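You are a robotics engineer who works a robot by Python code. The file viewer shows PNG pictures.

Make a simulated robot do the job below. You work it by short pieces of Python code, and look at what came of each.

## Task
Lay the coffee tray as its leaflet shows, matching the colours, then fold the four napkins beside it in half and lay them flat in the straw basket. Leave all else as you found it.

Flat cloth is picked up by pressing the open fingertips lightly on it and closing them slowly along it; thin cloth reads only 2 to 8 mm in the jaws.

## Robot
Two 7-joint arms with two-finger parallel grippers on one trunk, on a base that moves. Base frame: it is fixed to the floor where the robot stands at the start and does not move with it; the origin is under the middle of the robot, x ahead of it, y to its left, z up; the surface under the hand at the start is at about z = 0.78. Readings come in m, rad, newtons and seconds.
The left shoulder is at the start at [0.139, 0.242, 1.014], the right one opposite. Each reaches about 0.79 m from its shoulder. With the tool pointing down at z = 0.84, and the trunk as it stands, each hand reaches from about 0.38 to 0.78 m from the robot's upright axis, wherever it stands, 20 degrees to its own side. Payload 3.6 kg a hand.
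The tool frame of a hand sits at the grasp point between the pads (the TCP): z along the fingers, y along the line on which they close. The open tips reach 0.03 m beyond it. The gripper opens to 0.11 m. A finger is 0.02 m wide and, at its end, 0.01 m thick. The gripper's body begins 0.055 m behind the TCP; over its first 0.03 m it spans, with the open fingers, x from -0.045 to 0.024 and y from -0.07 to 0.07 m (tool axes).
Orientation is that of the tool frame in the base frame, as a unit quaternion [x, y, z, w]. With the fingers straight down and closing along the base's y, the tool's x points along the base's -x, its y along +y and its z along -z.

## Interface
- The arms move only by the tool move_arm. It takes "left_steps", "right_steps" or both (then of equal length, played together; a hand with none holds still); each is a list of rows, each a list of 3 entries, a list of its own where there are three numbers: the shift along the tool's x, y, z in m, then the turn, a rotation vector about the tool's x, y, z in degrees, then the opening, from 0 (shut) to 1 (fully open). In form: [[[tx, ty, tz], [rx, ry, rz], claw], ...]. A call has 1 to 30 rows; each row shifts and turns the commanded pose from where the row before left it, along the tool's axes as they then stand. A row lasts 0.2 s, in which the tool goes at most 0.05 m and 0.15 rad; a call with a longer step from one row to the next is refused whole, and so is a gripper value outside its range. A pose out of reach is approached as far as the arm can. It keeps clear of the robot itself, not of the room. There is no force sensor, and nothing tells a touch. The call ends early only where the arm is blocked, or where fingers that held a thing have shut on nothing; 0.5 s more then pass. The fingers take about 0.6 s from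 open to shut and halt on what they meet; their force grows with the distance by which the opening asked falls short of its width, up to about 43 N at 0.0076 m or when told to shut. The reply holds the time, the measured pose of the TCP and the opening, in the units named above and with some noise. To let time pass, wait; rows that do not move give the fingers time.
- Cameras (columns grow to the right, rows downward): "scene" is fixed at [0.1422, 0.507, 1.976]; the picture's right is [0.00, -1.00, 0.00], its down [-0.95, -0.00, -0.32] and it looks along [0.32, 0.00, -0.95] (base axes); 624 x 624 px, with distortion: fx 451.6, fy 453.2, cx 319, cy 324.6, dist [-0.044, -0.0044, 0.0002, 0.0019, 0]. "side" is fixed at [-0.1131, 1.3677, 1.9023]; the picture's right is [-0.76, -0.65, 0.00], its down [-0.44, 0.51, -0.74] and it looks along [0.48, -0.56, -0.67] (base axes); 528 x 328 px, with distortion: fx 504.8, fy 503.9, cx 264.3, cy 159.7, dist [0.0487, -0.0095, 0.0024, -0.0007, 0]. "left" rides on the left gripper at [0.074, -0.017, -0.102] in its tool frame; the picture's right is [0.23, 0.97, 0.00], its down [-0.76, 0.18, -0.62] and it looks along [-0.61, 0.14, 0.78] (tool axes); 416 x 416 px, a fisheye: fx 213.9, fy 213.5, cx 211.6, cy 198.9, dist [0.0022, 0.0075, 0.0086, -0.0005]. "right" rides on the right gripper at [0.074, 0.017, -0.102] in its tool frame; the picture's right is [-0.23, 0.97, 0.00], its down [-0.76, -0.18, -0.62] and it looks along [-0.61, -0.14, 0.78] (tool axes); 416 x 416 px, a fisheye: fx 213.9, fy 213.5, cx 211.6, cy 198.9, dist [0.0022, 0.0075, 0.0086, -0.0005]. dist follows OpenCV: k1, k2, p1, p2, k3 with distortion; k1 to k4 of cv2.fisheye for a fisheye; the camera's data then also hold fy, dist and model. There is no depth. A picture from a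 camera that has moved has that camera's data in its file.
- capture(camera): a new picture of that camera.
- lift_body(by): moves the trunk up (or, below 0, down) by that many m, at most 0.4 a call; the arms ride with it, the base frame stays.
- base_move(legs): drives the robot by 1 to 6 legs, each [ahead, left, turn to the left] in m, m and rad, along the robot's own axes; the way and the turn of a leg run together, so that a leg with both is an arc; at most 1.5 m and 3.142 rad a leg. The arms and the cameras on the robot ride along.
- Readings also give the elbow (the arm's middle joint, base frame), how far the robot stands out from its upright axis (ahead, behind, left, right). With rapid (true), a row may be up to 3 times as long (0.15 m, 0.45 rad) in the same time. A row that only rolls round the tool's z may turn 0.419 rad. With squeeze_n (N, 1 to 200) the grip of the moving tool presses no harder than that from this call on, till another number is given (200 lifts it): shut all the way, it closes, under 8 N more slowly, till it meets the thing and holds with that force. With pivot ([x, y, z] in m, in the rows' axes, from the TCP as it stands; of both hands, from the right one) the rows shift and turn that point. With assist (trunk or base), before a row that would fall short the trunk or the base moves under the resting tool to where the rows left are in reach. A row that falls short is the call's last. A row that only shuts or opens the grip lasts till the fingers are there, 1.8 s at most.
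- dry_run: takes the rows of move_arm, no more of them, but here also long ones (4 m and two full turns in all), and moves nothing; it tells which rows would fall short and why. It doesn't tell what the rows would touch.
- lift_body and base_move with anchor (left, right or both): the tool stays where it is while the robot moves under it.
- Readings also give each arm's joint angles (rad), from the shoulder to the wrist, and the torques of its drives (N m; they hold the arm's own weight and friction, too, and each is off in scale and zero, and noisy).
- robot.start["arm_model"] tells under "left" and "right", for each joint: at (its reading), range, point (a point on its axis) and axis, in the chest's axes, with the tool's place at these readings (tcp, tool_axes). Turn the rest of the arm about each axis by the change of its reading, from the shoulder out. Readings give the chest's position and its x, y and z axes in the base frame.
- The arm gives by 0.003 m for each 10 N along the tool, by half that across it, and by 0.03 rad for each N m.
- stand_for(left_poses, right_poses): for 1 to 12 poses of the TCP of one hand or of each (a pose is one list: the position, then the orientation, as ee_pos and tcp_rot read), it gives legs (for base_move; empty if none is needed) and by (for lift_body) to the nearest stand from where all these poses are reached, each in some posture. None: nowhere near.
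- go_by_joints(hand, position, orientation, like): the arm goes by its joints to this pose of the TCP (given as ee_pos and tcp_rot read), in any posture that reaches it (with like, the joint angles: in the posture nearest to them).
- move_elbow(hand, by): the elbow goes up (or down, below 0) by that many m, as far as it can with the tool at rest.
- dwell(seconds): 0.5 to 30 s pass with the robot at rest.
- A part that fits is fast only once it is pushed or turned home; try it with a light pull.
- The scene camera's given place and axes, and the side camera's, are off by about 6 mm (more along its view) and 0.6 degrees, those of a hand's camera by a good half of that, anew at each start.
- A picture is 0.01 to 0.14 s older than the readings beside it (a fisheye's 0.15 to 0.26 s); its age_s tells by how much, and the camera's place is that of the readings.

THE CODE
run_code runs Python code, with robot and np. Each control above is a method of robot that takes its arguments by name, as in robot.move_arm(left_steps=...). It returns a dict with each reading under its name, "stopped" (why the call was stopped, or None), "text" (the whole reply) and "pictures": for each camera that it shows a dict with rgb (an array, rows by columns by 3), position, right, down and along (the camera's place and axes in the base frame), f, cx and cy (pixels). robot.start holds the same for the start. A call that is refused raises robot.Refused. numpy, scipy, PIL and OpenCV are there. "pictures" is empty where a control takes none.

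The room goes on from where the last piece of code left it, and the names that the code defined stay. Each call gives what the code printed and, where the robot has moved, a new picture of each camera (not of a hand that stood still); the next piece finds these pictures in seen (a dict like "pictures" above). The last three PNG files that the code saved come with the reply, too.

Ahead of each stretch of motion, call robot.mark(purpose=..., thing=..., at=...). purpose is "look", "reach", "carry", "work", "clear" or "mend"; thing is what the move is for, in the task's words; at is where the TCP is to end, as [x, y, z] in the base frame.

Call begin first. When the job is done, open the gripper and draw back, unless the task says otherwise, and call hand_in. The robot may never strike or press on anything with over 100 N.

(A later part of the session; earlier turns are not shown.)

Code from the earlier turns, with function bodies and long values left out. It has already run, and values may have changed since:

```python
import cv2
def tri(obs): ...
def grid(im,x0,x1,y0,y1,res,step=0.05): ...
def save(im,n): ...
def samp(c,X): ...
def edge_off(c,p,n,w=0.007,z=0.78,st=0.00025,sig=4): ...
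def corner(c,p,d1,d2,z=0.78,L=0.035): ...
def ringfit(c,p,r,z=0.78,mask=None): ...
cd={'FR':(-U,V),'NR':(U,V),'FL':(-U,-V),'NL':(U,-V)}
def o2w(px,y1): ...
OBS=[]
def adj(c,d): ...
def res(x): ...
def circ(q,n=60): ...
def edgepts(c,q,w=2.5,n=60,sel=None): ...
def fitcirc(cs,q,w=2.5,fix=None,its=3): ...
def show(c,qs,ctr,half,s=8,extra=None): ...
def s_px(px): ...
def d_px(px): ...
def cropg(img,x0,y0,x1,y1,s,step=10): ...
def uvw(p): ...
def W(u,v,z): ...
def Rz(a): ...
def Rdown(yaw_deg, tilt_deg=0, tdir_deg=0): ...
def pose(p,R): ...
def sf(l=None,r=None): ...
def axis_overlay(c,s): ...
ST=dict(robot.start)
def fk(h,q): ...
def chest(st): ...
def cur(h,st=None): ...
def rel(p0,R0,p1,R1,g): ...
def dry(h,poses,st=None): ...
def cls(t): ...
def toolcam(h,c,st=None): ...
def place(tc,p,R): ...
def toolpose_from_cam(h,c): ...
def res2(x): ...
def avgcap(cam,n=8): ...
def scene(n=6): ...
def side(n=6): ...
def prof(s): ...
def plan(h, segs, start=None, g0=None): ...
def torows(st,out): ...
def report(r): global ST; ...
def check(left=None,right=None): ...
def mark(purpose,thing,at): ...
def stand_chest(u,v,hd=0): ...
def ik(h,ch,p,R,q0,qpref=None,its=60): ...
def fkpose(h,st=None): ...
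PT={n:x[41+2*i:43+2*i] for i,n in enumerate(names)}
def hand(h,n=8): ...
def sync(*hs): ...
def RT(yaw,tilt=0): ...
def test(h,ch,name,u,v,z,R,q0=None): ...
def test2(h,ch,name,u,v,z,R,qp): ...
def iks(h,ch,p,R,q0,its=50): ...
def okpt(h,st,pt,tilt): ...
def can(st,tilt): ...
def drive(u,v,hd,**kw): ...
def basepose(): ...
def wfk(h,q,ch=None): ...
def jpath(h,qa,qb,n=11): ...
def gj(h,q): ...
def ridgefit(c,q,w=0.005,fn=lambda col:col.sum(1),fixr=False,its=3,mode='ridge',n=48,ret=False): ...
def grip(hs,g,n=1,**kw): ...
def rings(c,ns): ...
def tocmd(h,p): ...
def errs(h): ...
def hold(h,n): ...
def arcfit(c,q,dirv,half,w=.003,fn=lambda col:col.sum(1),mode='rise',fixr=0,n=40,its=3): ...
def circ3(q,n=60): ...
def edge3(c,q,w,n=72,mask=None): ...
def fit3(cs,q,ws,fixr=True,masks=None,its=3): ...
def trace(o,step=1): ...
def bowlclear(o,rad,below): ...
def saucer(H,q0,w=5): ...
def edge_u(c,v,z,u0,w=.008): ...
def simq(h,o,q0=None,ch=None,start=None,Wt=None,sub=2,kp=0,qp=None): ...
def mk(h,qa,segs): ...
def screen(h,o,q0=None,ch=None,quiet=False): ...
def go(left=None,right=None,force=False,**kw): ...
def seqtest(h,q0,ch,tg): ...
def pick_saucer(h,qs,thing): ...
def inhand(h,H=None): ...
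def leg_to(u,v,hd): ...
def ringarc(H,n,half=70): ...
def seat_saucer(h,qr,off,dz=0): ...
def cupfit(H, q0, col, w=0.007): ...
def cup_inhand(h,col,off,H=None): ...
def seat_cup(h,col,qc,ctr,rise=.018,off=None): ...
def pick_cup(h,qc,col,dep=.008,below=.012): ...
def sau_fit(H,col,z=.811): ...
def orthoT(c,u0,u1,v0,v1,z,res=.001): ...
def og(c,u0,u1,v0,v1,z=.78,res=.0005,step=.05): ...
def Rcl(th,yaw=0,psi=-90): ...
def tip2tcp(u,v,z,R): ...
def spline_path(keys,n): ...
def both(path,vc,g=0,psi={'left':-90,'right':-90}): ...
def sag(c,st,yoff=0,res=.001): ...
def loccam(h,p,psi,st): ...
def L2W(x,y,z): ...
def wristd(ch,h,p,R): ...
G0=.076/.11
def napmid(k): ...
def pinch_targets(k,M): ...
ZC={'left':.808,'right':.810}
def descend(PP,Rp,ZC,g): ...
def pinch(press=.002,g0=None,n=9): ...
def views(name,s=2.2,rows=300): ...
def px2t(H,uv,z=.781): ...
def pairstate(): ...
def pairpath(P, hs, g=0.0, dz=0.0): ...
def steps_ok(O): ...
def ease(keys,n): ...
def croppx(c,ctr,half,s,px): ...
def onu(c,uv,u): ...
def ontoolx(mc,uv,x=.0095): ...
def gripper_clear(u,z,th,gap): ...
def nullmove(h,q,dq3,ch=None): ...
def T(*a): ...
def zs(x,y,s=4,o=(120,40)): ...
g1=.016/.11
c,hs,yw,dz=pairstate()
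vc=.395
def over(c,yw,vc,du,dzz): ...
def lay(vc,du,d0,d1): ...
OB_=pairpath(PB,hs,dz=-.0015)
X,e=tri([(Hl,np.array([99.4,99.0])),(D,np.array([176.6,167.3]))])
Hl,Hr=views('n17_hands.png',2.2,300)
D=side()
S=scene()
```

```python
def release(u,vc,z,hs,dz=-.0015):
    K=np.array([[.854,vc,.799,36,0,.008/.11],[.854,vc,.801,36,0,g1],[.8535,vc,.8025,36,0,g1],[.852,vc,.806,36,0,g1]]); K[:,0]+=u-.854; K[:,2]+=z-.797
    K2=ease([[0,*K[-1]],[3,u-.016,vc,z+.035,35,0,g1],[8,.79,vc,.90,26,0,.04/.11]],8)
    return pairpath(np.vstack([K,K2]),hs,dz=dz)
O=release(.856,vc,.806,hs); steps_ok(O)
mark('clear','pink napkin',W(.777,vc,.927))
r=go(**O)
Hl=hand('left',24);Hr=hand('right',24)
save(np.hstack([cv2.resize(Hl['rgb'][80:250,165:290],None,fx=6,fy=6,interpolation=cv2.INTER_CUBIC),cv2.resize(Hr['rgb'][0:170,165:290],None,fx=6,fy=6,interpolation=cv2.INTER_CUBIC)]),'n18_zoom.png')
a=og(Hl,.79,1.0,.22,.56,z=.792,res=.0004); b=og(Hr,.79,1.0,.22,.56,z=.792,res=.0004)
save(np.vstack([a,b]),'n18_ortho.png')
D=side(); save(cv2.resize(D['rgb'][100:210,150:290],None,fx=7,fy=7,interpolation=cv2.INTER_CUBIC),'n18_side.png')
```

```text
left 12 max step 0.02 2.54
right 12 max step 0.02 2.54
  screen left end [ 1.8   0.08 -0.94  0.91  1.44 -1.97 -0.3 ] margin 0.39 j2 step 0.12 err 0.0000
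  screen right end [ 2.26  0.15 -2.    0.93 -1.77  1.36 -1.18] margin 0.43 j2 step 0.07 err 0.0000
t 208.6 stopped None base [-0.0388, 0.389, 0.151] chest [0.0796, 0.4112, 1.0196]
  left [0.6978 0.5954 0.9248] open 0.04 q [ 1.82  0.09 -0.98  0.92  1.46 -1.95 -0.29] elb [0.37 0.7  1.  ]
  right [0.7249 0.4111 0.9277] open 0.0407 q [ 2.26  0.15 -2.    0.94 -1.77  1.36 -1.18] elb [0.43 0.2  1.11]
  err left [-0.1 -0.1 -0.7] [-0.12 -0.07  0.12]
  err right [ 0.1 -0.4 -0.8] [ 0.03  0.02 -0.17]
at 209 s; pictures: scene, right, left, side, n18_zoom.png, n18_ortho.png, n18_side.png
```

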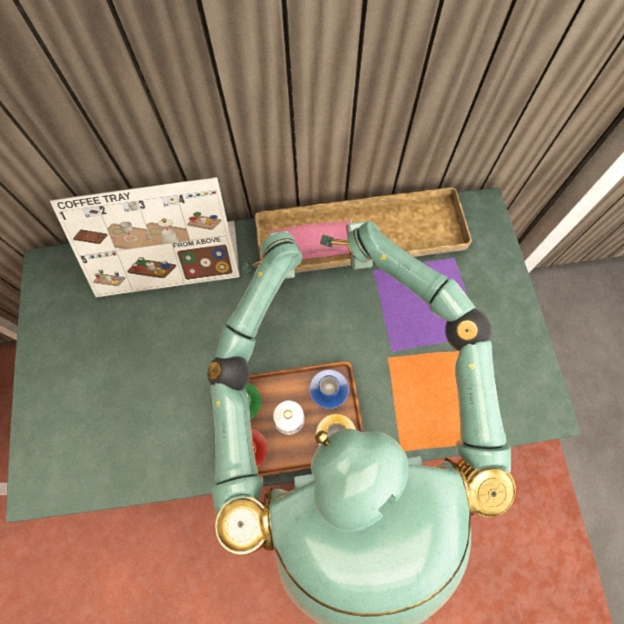

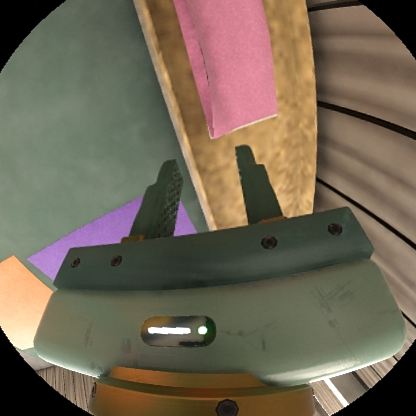

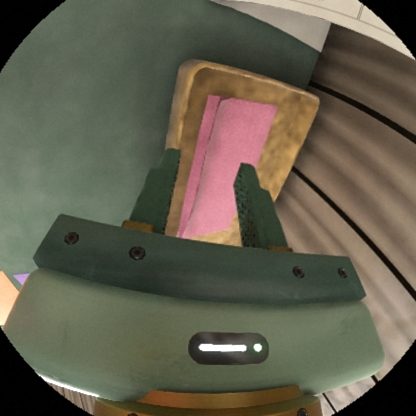

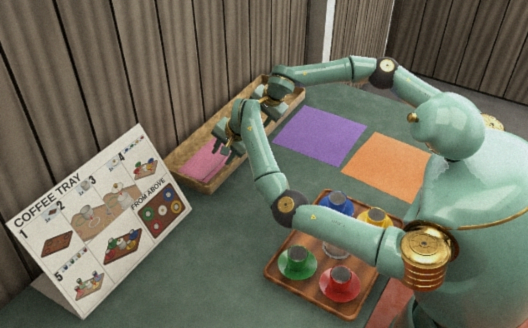

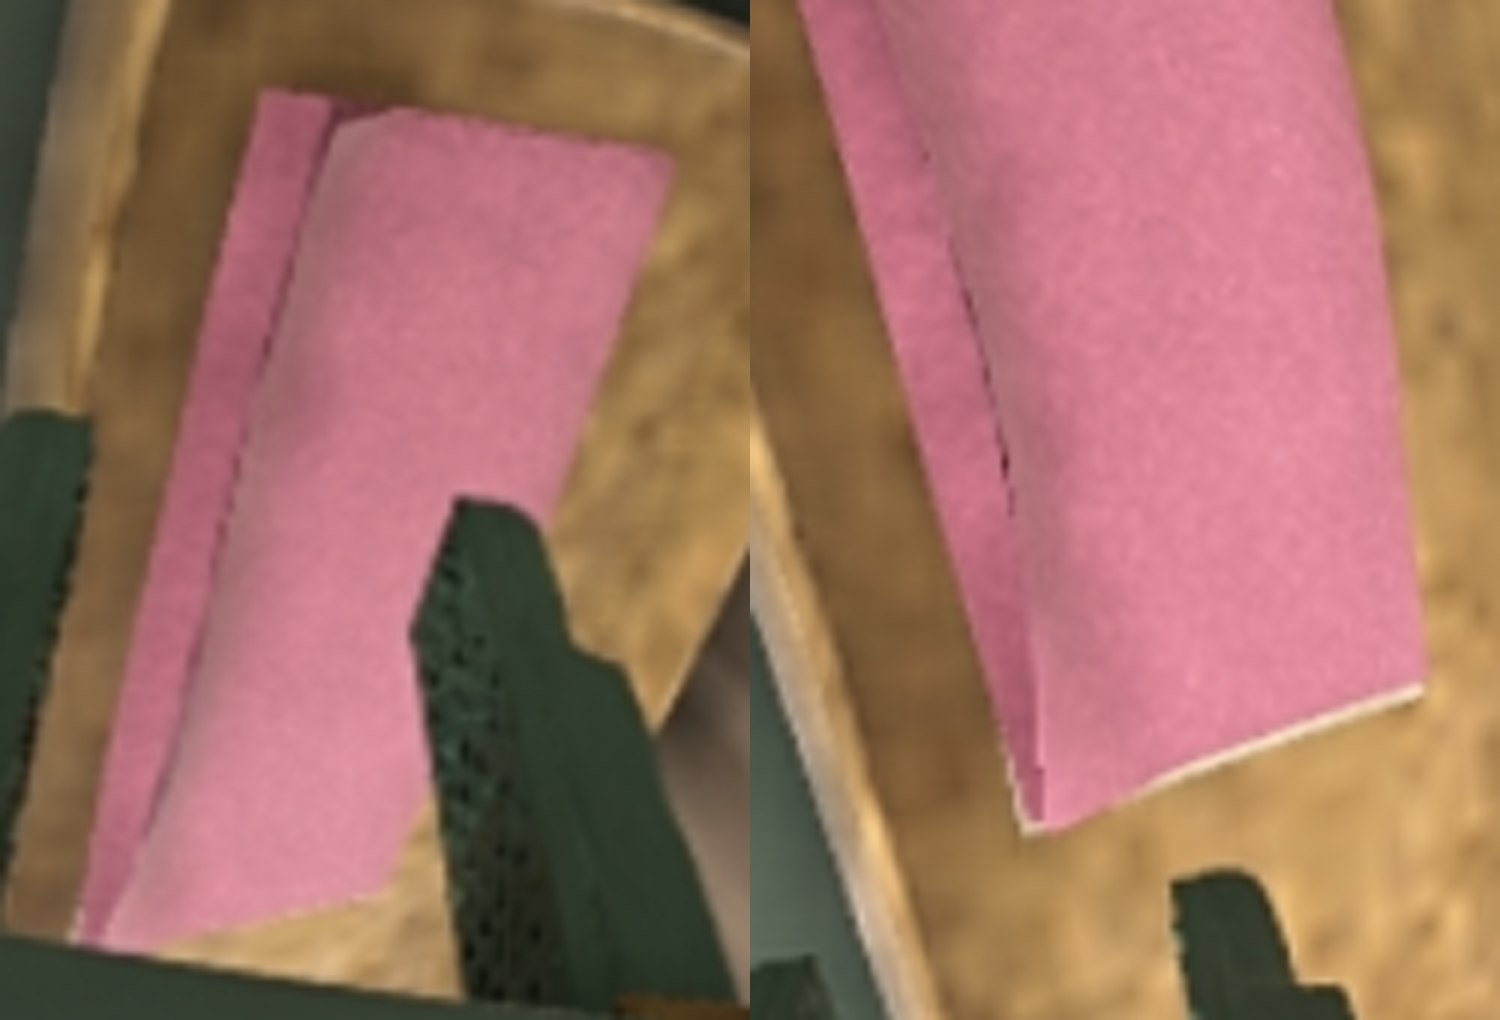

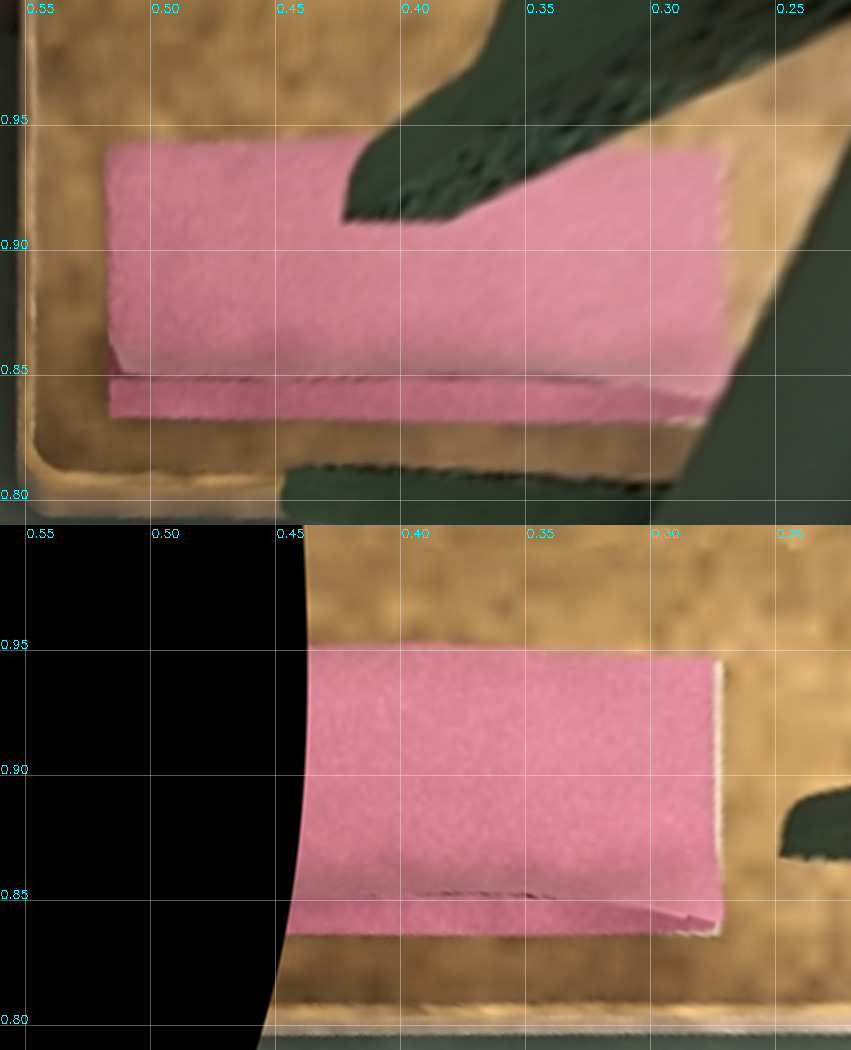

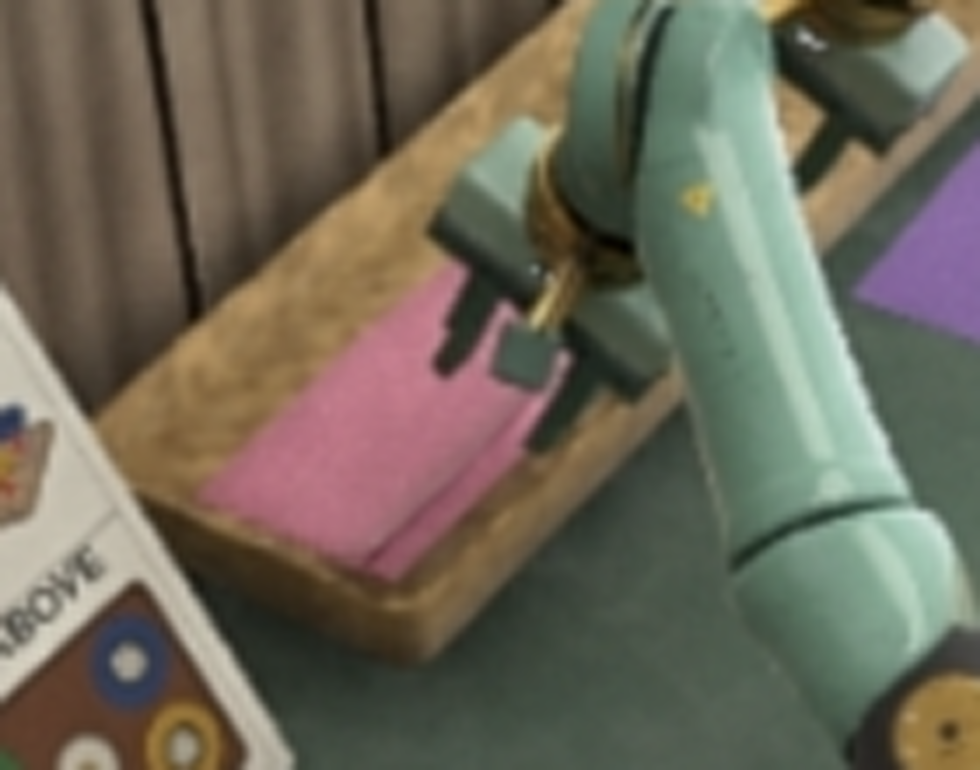

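```python
HlP,HrP=Hl,Hr
S=scene()
for z in(0.05,.15,.3):
    print(z,[np.round(px2t(S,p,z)-[-.0301,.9164],3) for p in[(276,520),(277,545),(270,570),(255,600)]])
X,e=tri([(Hl,np.array([221.2,100.4])),(D,np.array([201.3,178.9]))]); print('ridge L',uvw(X),X[2],e)
X,e=tri([(Hl,np.array([165+262/6-.42,80+90/6-.42])),(D,np.array([150+392/7-.43,100+582/7-.43]))]); print('lip L',uvw(X),X[2],e)
X,e=tri([(Hl,np.array([165+676/6-.42,80+157/6-.42])),(D,np.array([150+197/7-.43,100+497/7-.43]))]); print('free L',uvw(X),X[2],e)
print(uvw(Hl['position']),Hl['position'][2],uvw(Hr['position']),Hr['position'][2])
save(cv2.resize(D['rgb'][200:328,380:528],None,fx=6,fy=6,interpolation=cv2.INTER_CUBIC),'n19_base.png')
```

```text
0.05 [array([ 0.125, -0.248]), array([ 0.034, -0.241]), array([-0.05 , -0.203]), array([-0.146, -0.135])]
0.15 [array([ 0.131, -0.258]), array([ 0.045, -0.251]), array([-0.035, -0.215]), array([-0.126, -0.15 ])]
0.3 [array([ 0.14 , -0.273]), array([ 0.061, -0.266]), array([-0.012, -0.234]), array([-0.095, -0.174])]
ridge L [0.861  0.5079] 0.7784474481298936 [array([0.6, 0.1]), array([0.2, 0.1])]
lip L [0.8417 0.5127] 0.7763670722692692 [array([-0.1, -0. ]), array([-0., -0.])]
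free L [0.9512 0.5161] 0.7798146605523519 [array([-1.3, -1. ]), array([-0.3, -0.7])]
[0.7195 0.5612] 1.0063734676078862 [0.7494 0.3728] 1.0283856122496517
at 209 s; pictures: n19_base.png
```

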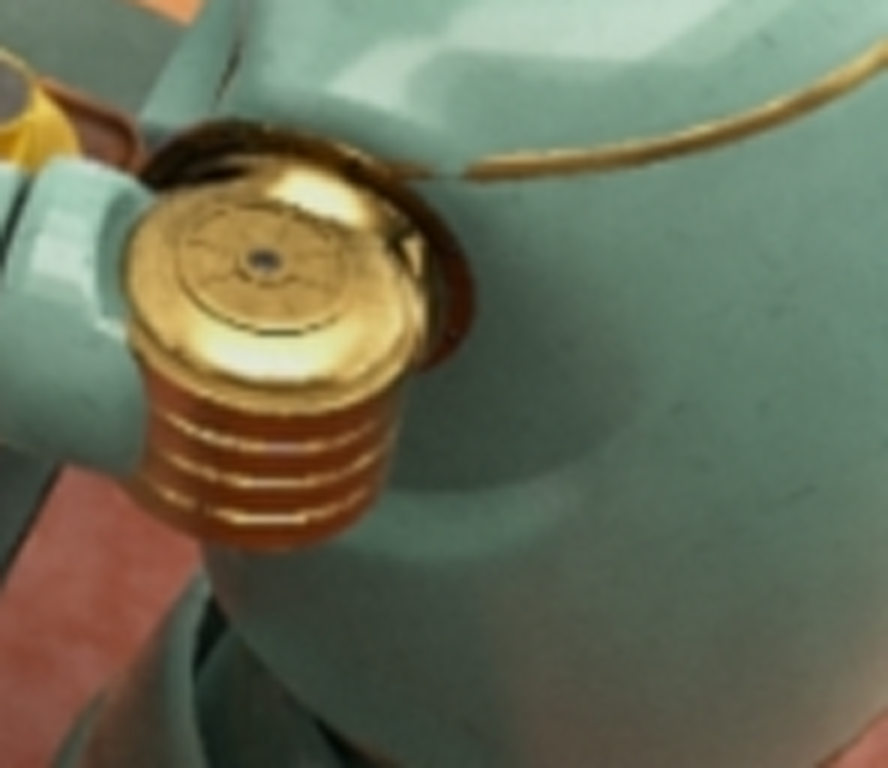

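```python
g4=.04/.11
PC=ease([[0,.79,vc,.90,26,0,g4],[4,.71,.397,.928,11,.8,g4],[8,.650,.399,.935,0,1.7,g4]],8)
OC=pairpath(PC,.095,dz=-.002); steps_ok(OC)
mark('reach','purple napkin',W(.648,.109,.81))
r=go(**OC)
HlQ=hand('left',24);HrQ=hand('right',24)
r=drive(.015,.105,0)
print(pairstate())
HlR=hand('left',24);HrR=hand('right',24)
save(np.hstack([cv2.resize(HlQ['rgb'][110:260,260:400],None,fx=6,fy=6,interpolation=cv2.INTER_CUBIC),cv2.resize(HrQ['rgb'][0:150,300:416],None,fx=6,fy=6,interpolation=cv2.INTER_CUBIC)]),'n20_zoom.png')
D=side(); S=scene()
save(np.vstack([cv2.resize(D['rgb'][110:210,155:275],None,fx=8,fy=8,interpolation=cv2.INTER_CUBIC),cv2.resize(S['rgb'][200:280,250:370],None,fx=8,fy=8,interpolation=cv2.INTER_CUBIC)]),'n20_pink.png')
```

```text
left 8 max step 0.0265 4.96
right 8 max step 0.0257 4.96
  screen left end [ 1.99  0.25 -1.21  1.18  2.52 -2.55  0.4 ] margin 0.31 j6 step 0.20 err 0.0000
  screen right end [ 2.43  0.22 -2.01  1.14 -1.57  1.84 -1.38] margin 0.54 j1 step 0.10 err 0.0000
t 210.8 stopped None base [-0.0388, 0.389, 0.151] chest [0.0799, 0.4112, 1.0191]
  left [0.5694 0.5833 0.962 ] open 0.04 q [ 2.02  0.26 -1.26  1.18  2.51 -2.48  0.35] elb [0.36 0.75 1.06]
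  right [0.6021 0.3952 0.9668] open 0.0407 q [ 2.44  0.21 -2.03  1.14 -1.54  1.83 -1.38] elb [0.41 0.18 1.16]
  err left [ 0.7  0.7 -1. ] [-0.09  0.07  0.1 ]
  err right [ 0.3 -0.3 -0.2] [-0.09  0.07 -0.22]
t 212.8 stopped None base [-0.0015, 0.105, 0.144] chest [0.1209, 0.1218, 1.019]
  left [0.6107 0.2908 0.962 ] open 0.04 q [ 2.02  0.26 -1.26  1.18  2.51 -2.48  0.35] elb [0.4  0.46 1.06]
  right [0.6429 0.1036 0.9669] open 0.0407 q [ 2.44  0.21 -2.03  1.14 -1.54  1.83 -1.38] elb [ 0.45 -0.11  1.16]
base in table frame [0.0153 0.1029 0.0155]
(array([0.6484, 0.104 , 0.9348]), np.float64(0.09506478545092246), np.float64(1.3017971567247768), np.float64(-0.0024790454556907204))
at 213 s; pictures: scene, right, left, side, n20_zoom.png, n20_pink.png
```

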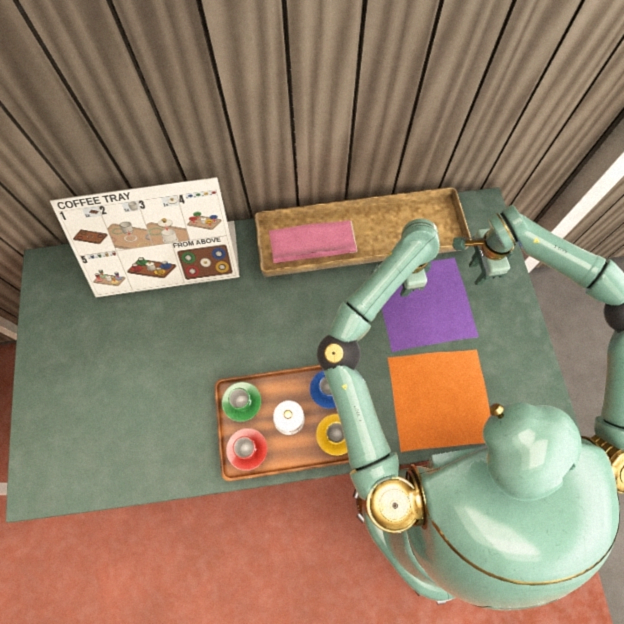

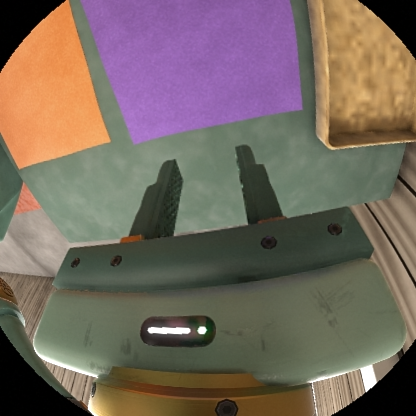

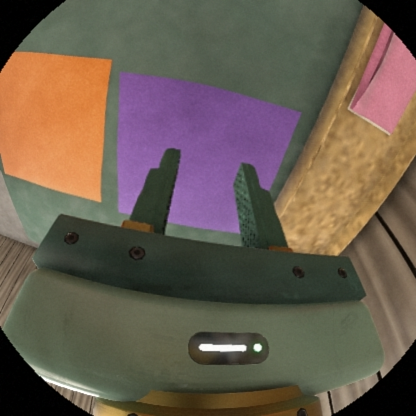

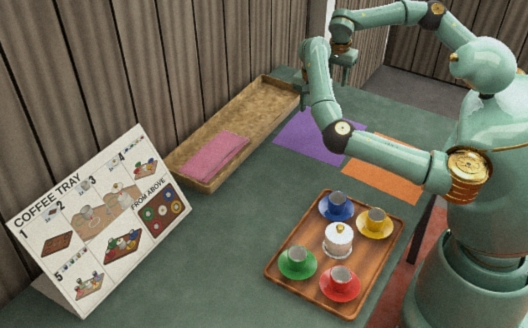

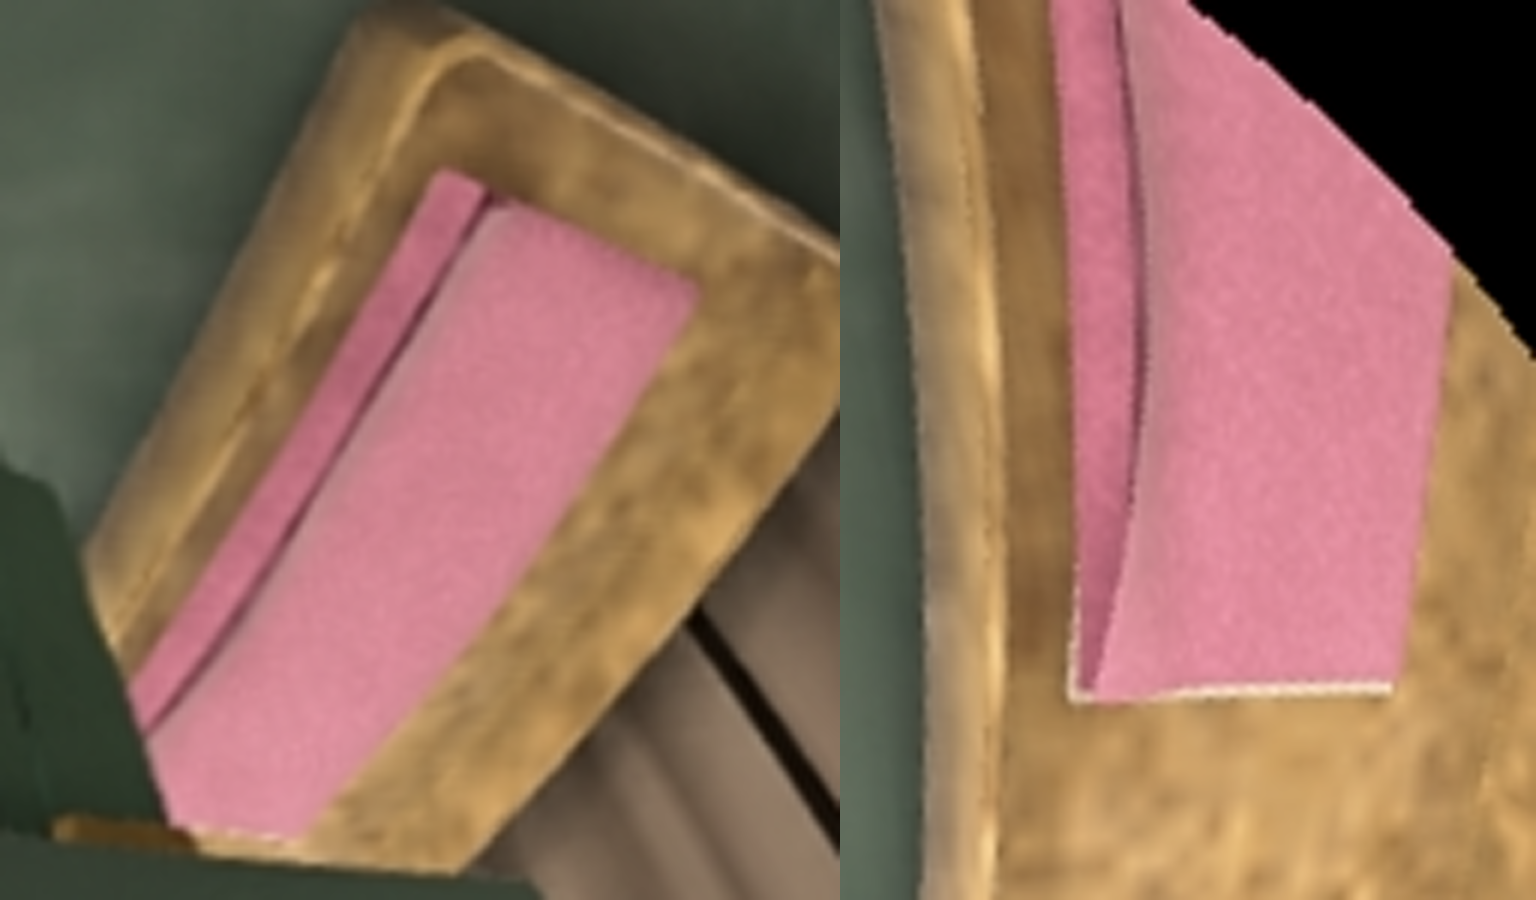

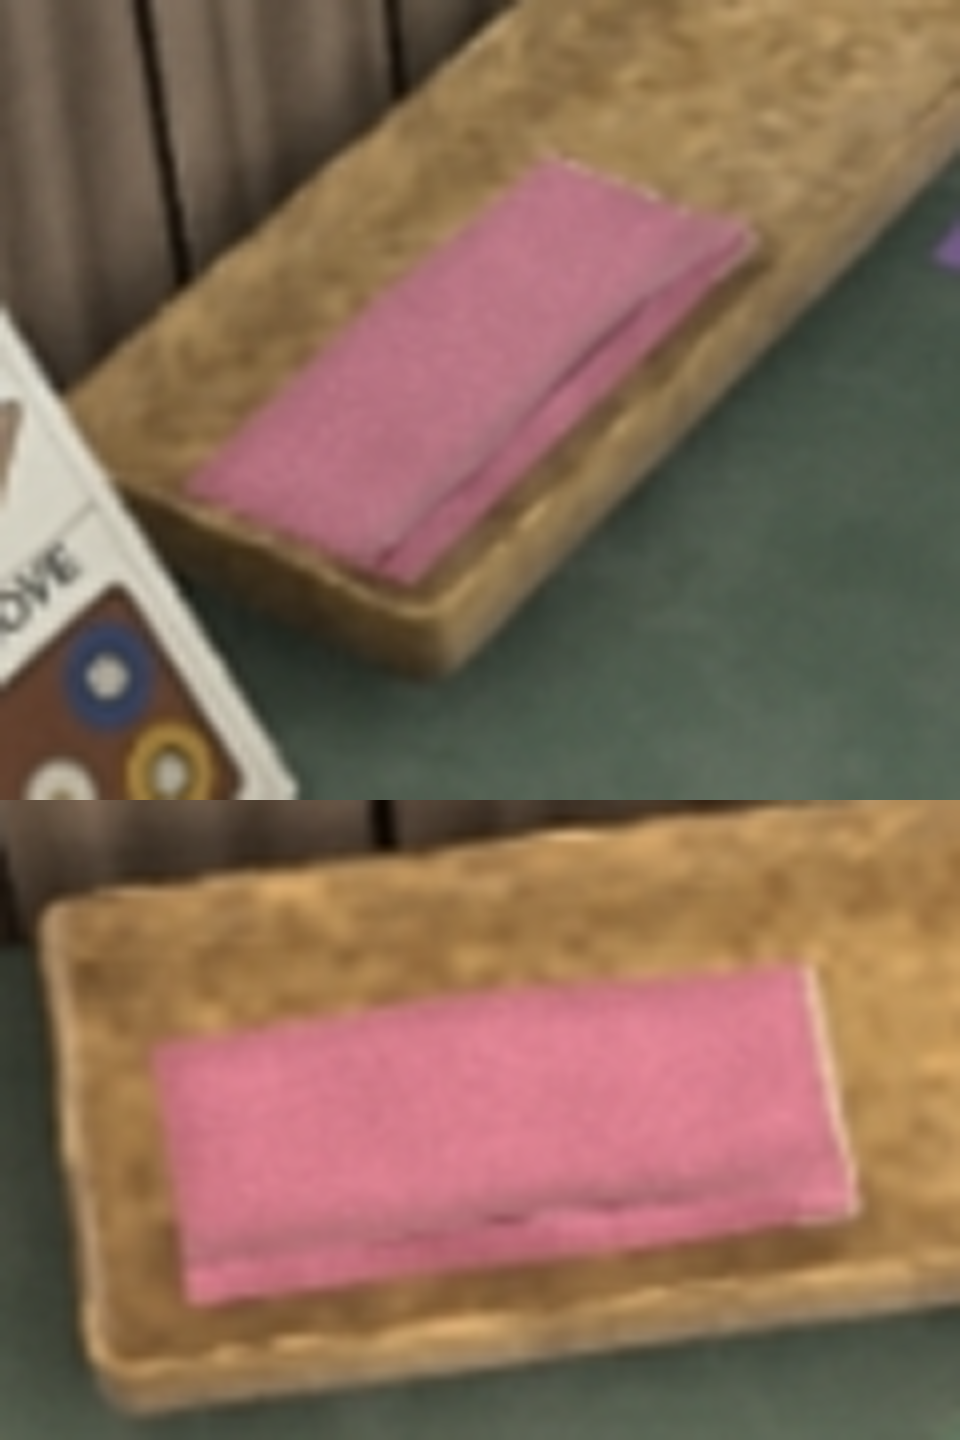

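```python
ims=[og(H,.82,.88,.25,.53,z=.79,res=.0002,step=.02) for H in(HrP,HrQ,HlP,HlQ,HlR)]
save(np.vstack(ims),'n21_o.png')
for H in(HrP,HrQ,HlP,HlQ,HlR): print(uvw(H['position']),H['position'][2])
save(cv2.resize(HlR['rgb'][10:150,330:416],None,fx=8,fy=8,interpolation=cv2.INTER_CUBIC),'n21_z.png')
```

```text
[0.7494 0.3728] 1.0283856122496517
[0.6703 0.376 ] 1.0695476376871396
[0.7195 0.5612] 1.0063734676078862
[0.6303 0.5671] 1.0598497090219863
[0.6294 0.2719] 1.0601027099030365
at 213 s; pictures: n21_o.png, n21_z.png
```

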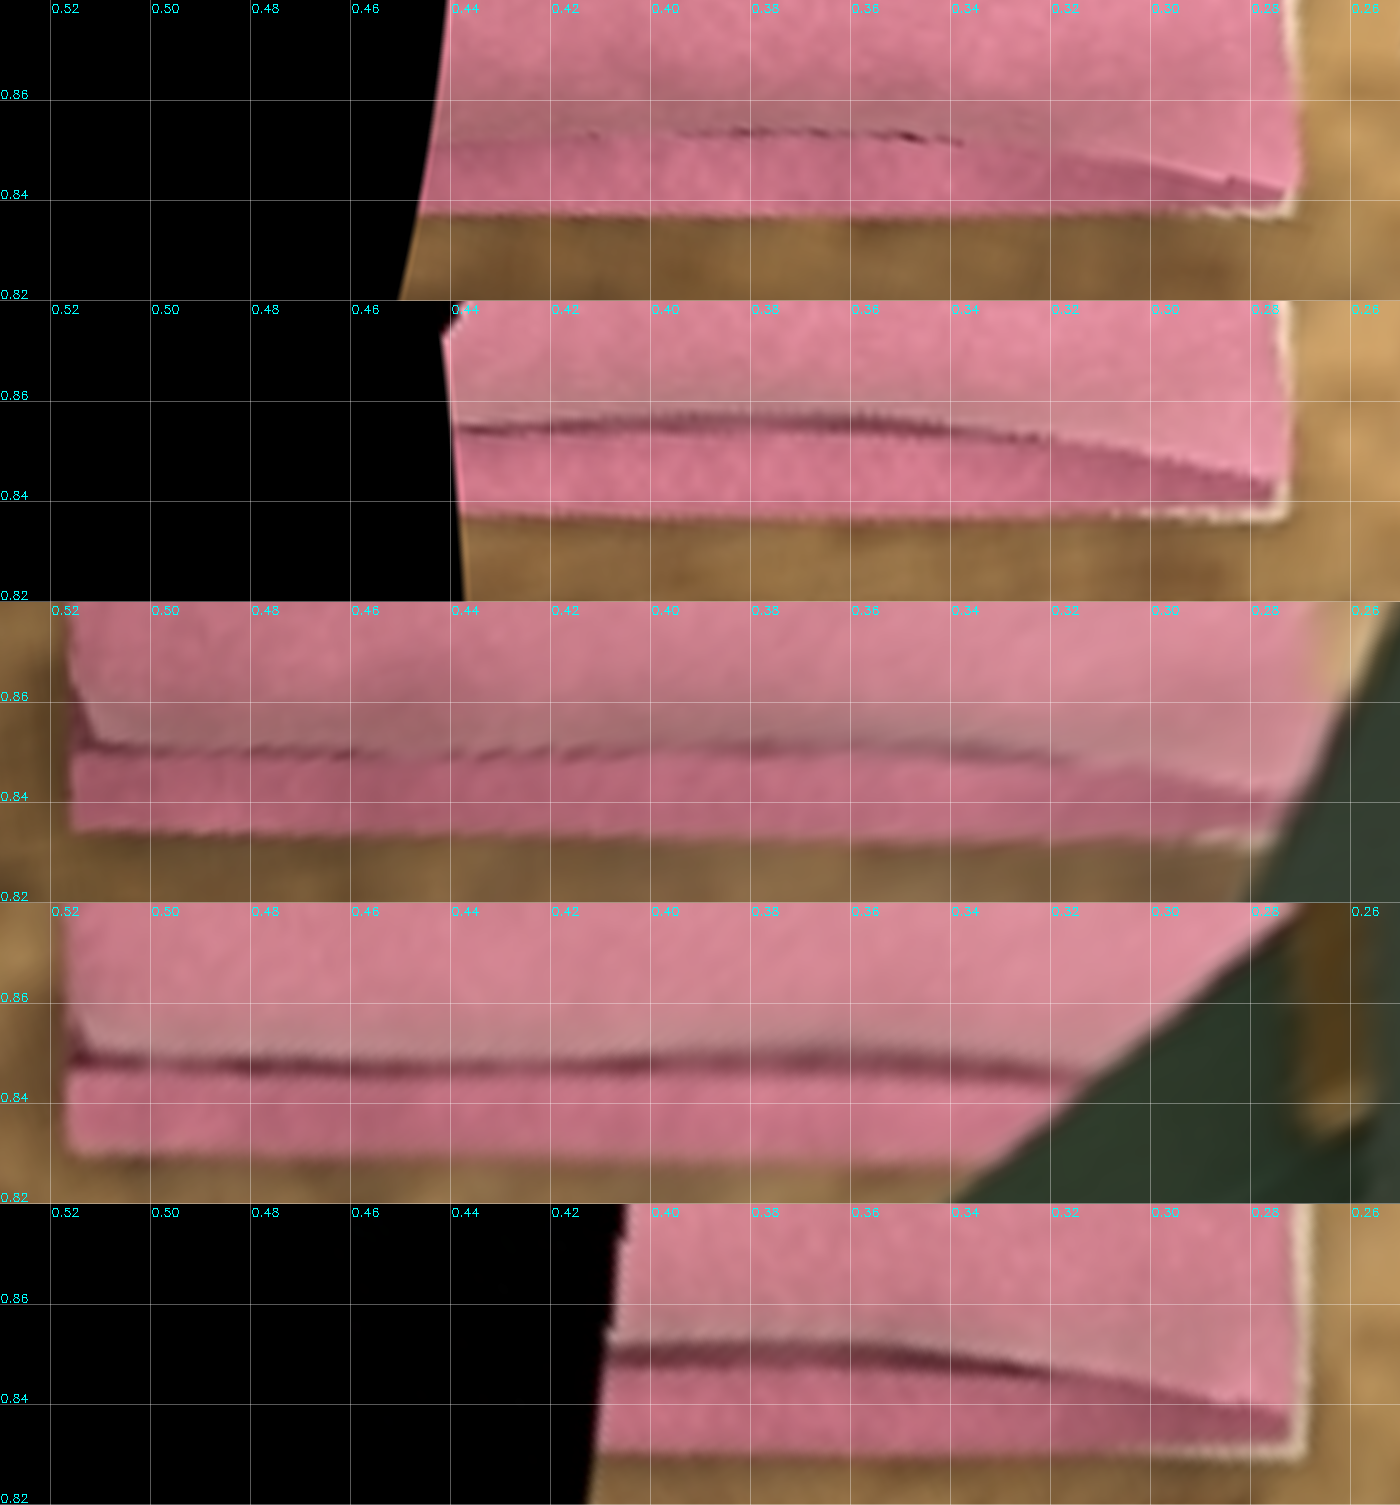

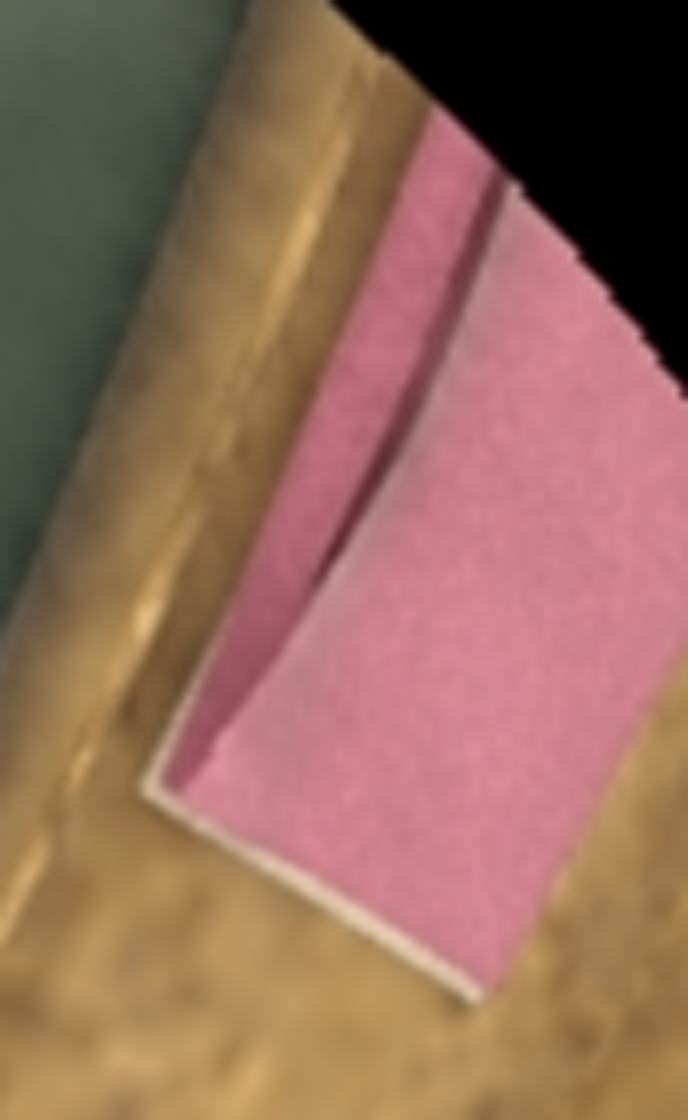

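```python
M=napmid('u'); PP,yw=pinch_targets('u',M); print({h:uvw(PP[h]) for h in PP},yw)
Rp=Rcl(0,yw)
O={}
for h in PP:
    pt=np.array([*PP[h],ZC[h]])
    O[h]=plan(h,[dict(p=pt+[0,0,.012],R=Rp,g=G0,v=.04,n=4),dict(p=pt,v=.005,ov=.7,n=3.5)]); screen(h,O[h]); print([round(o[2]*.11,3) for o in O[h]],[round(o[0][2],3) for o in O[h]])
print(check(**O))
```

```text
left [array([-1.6, -3.3]), array([-0.3, -1.3])] len 0.2502 dz -0.0017 mid [0.6434 0.2319] fixed cam mid [0.6446 0.2343]
right [array([3.1, 1.2]), array([-0.6,  1.8])] len 0.2553 dz 0.004 mid [ 0.6533 -0.0132] fixed cam mid [ 0.6516 -0.0159]
{'left': array([0.6443, 0.2019]), 'right': array([0.6525, 0.0168])} 1.61574283753024
  screen left end [ 1.63  0.3  -1.16  1.32  2.05 -2.28  0.21] margin 0.38 j5 step 0.12 err 0.0000
[0.043, 0.052, 0.062, 0.072, 0.076, 0.076, 0.076, 0.076] [np.float64(0.951), np.float64(0.914), np.float64(0.875), np.float64(0.836), np.float64(0.82), np.float64(0.815), np.float64(0.81), np.float64(0.808)]
  screen right end [ 2.16  0.23 -2.05  1.25 -1.63  1.5  -1.13] margin 0.51 j3 step 0.09 err 0.0000
[0.043, 0.052, 0.062, 0.072, 0.076, 0.076, 0.076, 0.076] [np.float64(0.956), np.float64(0.919), np.float64(0.879), np.float64(0.839), np.float64(0.822), np.float64(0.817), np.float64(0.812), np.float64(0.81)]
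every row is in reach
at 213 s; pictures: scene, side
```

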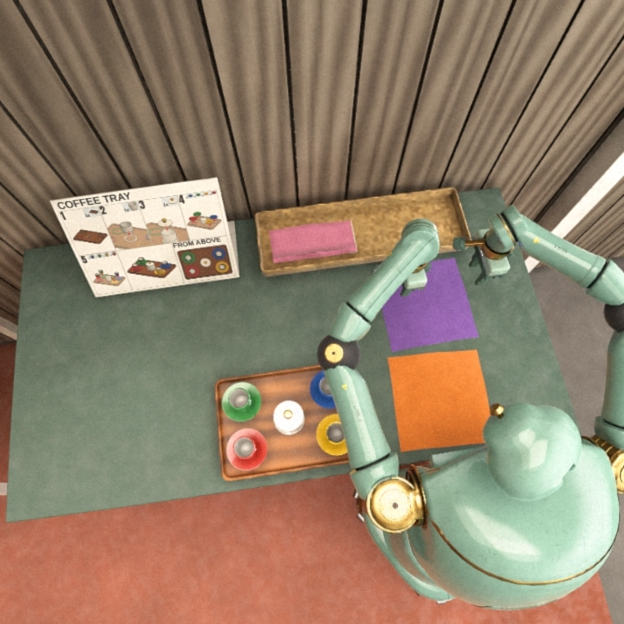

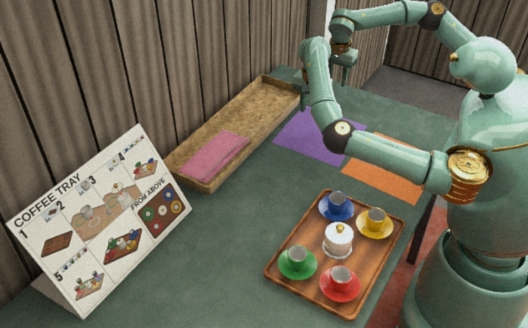

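```python
PP['right']=PP['right']+W(.001,0,0)[:2]
mark('reach','purple napkin',[*((PP['left']+PP['right'])/2),.81])
descend(PP,Rp,{'left':.808,'right':.811},G0)
Hl,Hr=views('n22_hands.png',2,300)
for h,H,s in(('left',Hl,'L'),('right',Hr,'R')):
    z=H['tp'][2]-.03; C=[]
    for n in 'NF':
        q=PT['u'+n+s].copy(); q=corner(H,q,*cd[n+s],z=z); q=corner(H,q,*cd[n+s],z=z); C.append(uvw(q))
    print(h,np.round(C,4),'mid-tcp',(C[0]+C[1])/2-uvw(H['tp']))
```

```text
screen left end [ 1.63  0.3  -1.16  1.32  2.05 -2.28  0.21] margin 0.38 j5 step 0.12 err 0.0000
  screen right end [ 2.16  0.23 -2.05  1.24 -1.63  1.51 -1.14] margin 0.51 j3 step 0.09 err 0.0000
t 214.9 stopped None base [-0.0016, 0.1054, 0.142] chest [0.1191, 0.1212, 1.0192]
  left [0.6078 0.2927 0.8113] open 0.0759 q [ 1.64  0.3  -1.16  1.32  2.05 -2.27  0.21] elb [0.39 0.47 0.94]
  right [0.6444 0.1112 0.8152] open 0.0754 q [ 2.17  0.23 -2.04  1.24 -1.64  1.51 -1.14] elb [ 0.48 -0.12  1.08]
  err left [-0.4 -0.5  3.3] [ 0.01 -0.16 -0.14]
  err right [ 0.3 -0.2  4.2] [-0.12 -0.5  -0.14]
left fk [0.6073 0.2923 0.8116] fk-cmd [-0.8 -0.9  3.6] [ 0.01 -0.22 -0.09] tq [15.13, -0.84, 4.69, 1.53, 0.2, 0.2, -0.01]
right fk [0.6437 0.1115 0.8158] fk-cmd [-0.4  0.2  4.8] [-0.02 -0.51 -0.14] tq [12.37, 0.57, 4.02, -1.2, 0.09, -0.49, 0.07]
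left [[0.519  0.2271]
 [0.7672 0.2323]] mid-tcp [-0.0002  0.0285]
right [[ 0.5302 -0.0264]
 [ 0.7784 -0.0112]] mid-tcp [ 0.0012 -0.0358]
at 215 s; pictures: scene, right, left, side, n22_hands.png
```

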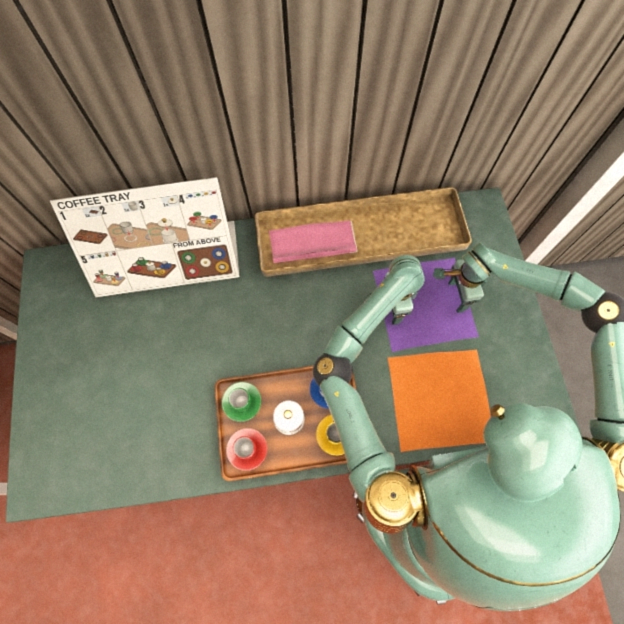

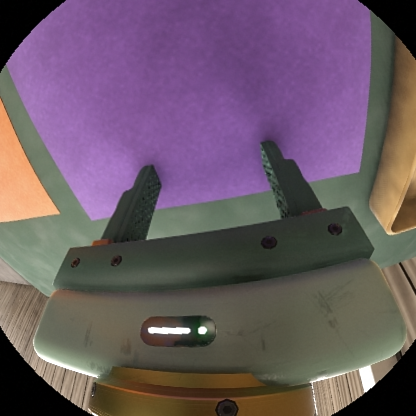

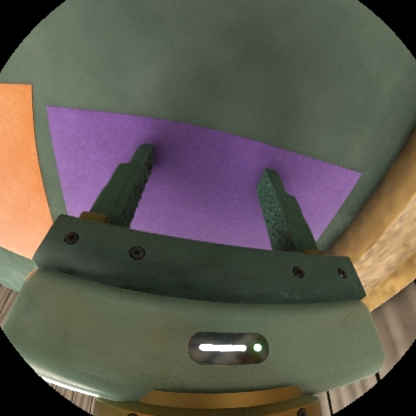

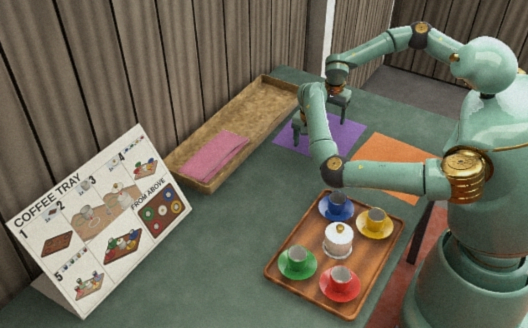

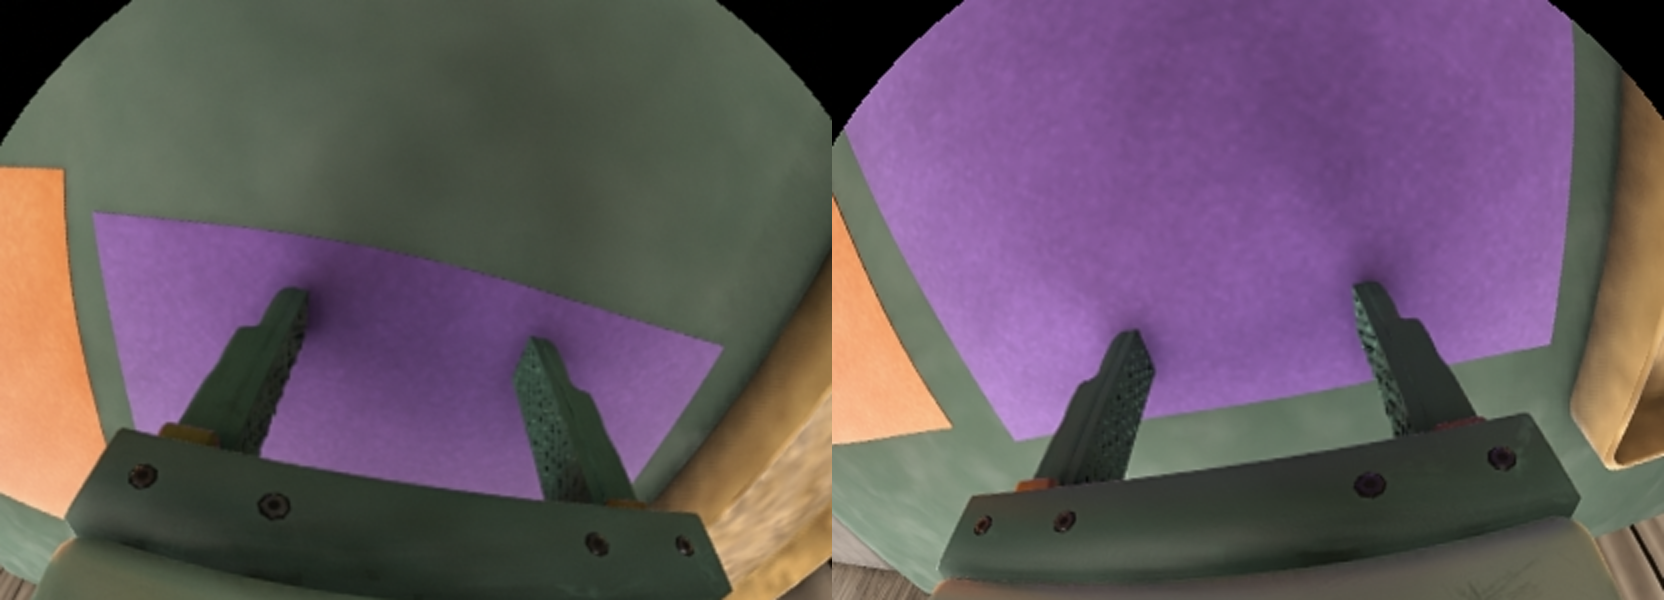

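```python
mark('work','purple napkin',[*((PP['left']+PP['right'])/2),.813])
pinch(press=.0043,n=7)
views('n23_hands.png',2,300)
def armclear(h,Qs,ch=None):
    cp,cR=ch or chest(ST); best=(9,None)
    obs=[(uvw(p),z,r_) for p,z,r_ in OBS]
    for q in Qs:
        pp,RR,pts,ax=fk(h,q); P=[cp+cR@x for x in(pts[1],pts[3],pts[5])]
        for a,b in zip(P[:-1],P[1:]):
            for s in np.linspace(0,1,12):
                x=a+(b-a)*s
                for o,z,r_ in obs:
                    d=np.hypot(max(0,np.linalg.norm(uvw(x)-o)-r_),max(0,x[2]-z))
                    if d<best[0]: best=(round(d,3),np.r_[uvw(x),x[2]].round(3))
    return best
S=scene()
OBS=[(W(*px2t(S,p,z),0),z,r_) for p,z,r_ in[((239,397),.852,.03),((245,448),.852,.03),((329,386),.852,.03),((336,434),.852,.03),((288,414),.876,.04)]]
print([uvw(o[0]).round(3) for o in OBS])
print(armclear('left',[ST['left_joint angles']]))
```

```text
screen left end [ 1.63  0.3  -1.16  1.31  2.04 -2.27  0.2 ] margin 0.59 j6 step 0.01 err 0.0000
  screen right end [ 2.16  0.22 -2.05  1.23 -1.63  1.51 -1.15] margin 0.52 j3 step 0.01 err 0.0000
t 222.8 stopped None base [-0.0015, 0.1054, 0.142] chest [0.1193, 0.1214, 1.0189]
  left [0.6069 0.2919 0.8113] open 0.0039 q [ 1.65  0.3  -1.17  1.33  2.06 -2.27  0.22] elb [0.39 0.47 0.94]
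  right [0.6447 0.1114 0.8152] open 0.0023 q [ 2.17  0.23 -2.04  1.24 -1.63  1.52 -1.15] elb [ 0.48 -0.12  1.08]
  err left [-1.3 -1.3  3.7] [ 0.18 -0.15 -0.14]
  err right [0.6 0.  3.4] [ 0.19 -0.31  0.18]
left fk [0.6066 0.2913 0.8122] fk-cmd [-1.5 -1.9  4.6] [ 0.1  -0.26 -0.07] tq [16.09, 0.08, 5.18, 0.62, -0.51, 0.03, 0.01]
right fk [0.644  0.1113 0.8152] fk-cmd [-0.1 -0.   3.5] [ 0.15 -0.23  0.15] tq [12.15, 0.56, 3.72, -1.11, 0.38, -0.03, 0.21]
[array([0.441, 0.648]), array([0.316, 0.645]), array([0.436, 0.42 ]), array([0.317, 0.421]), array([0.378, 0.53 ])]
(np.float64(0.091), array([0.452, 0.411, 0.943]))
at 223 s; pictures: scene, right, left, side, n23_hands.png
```

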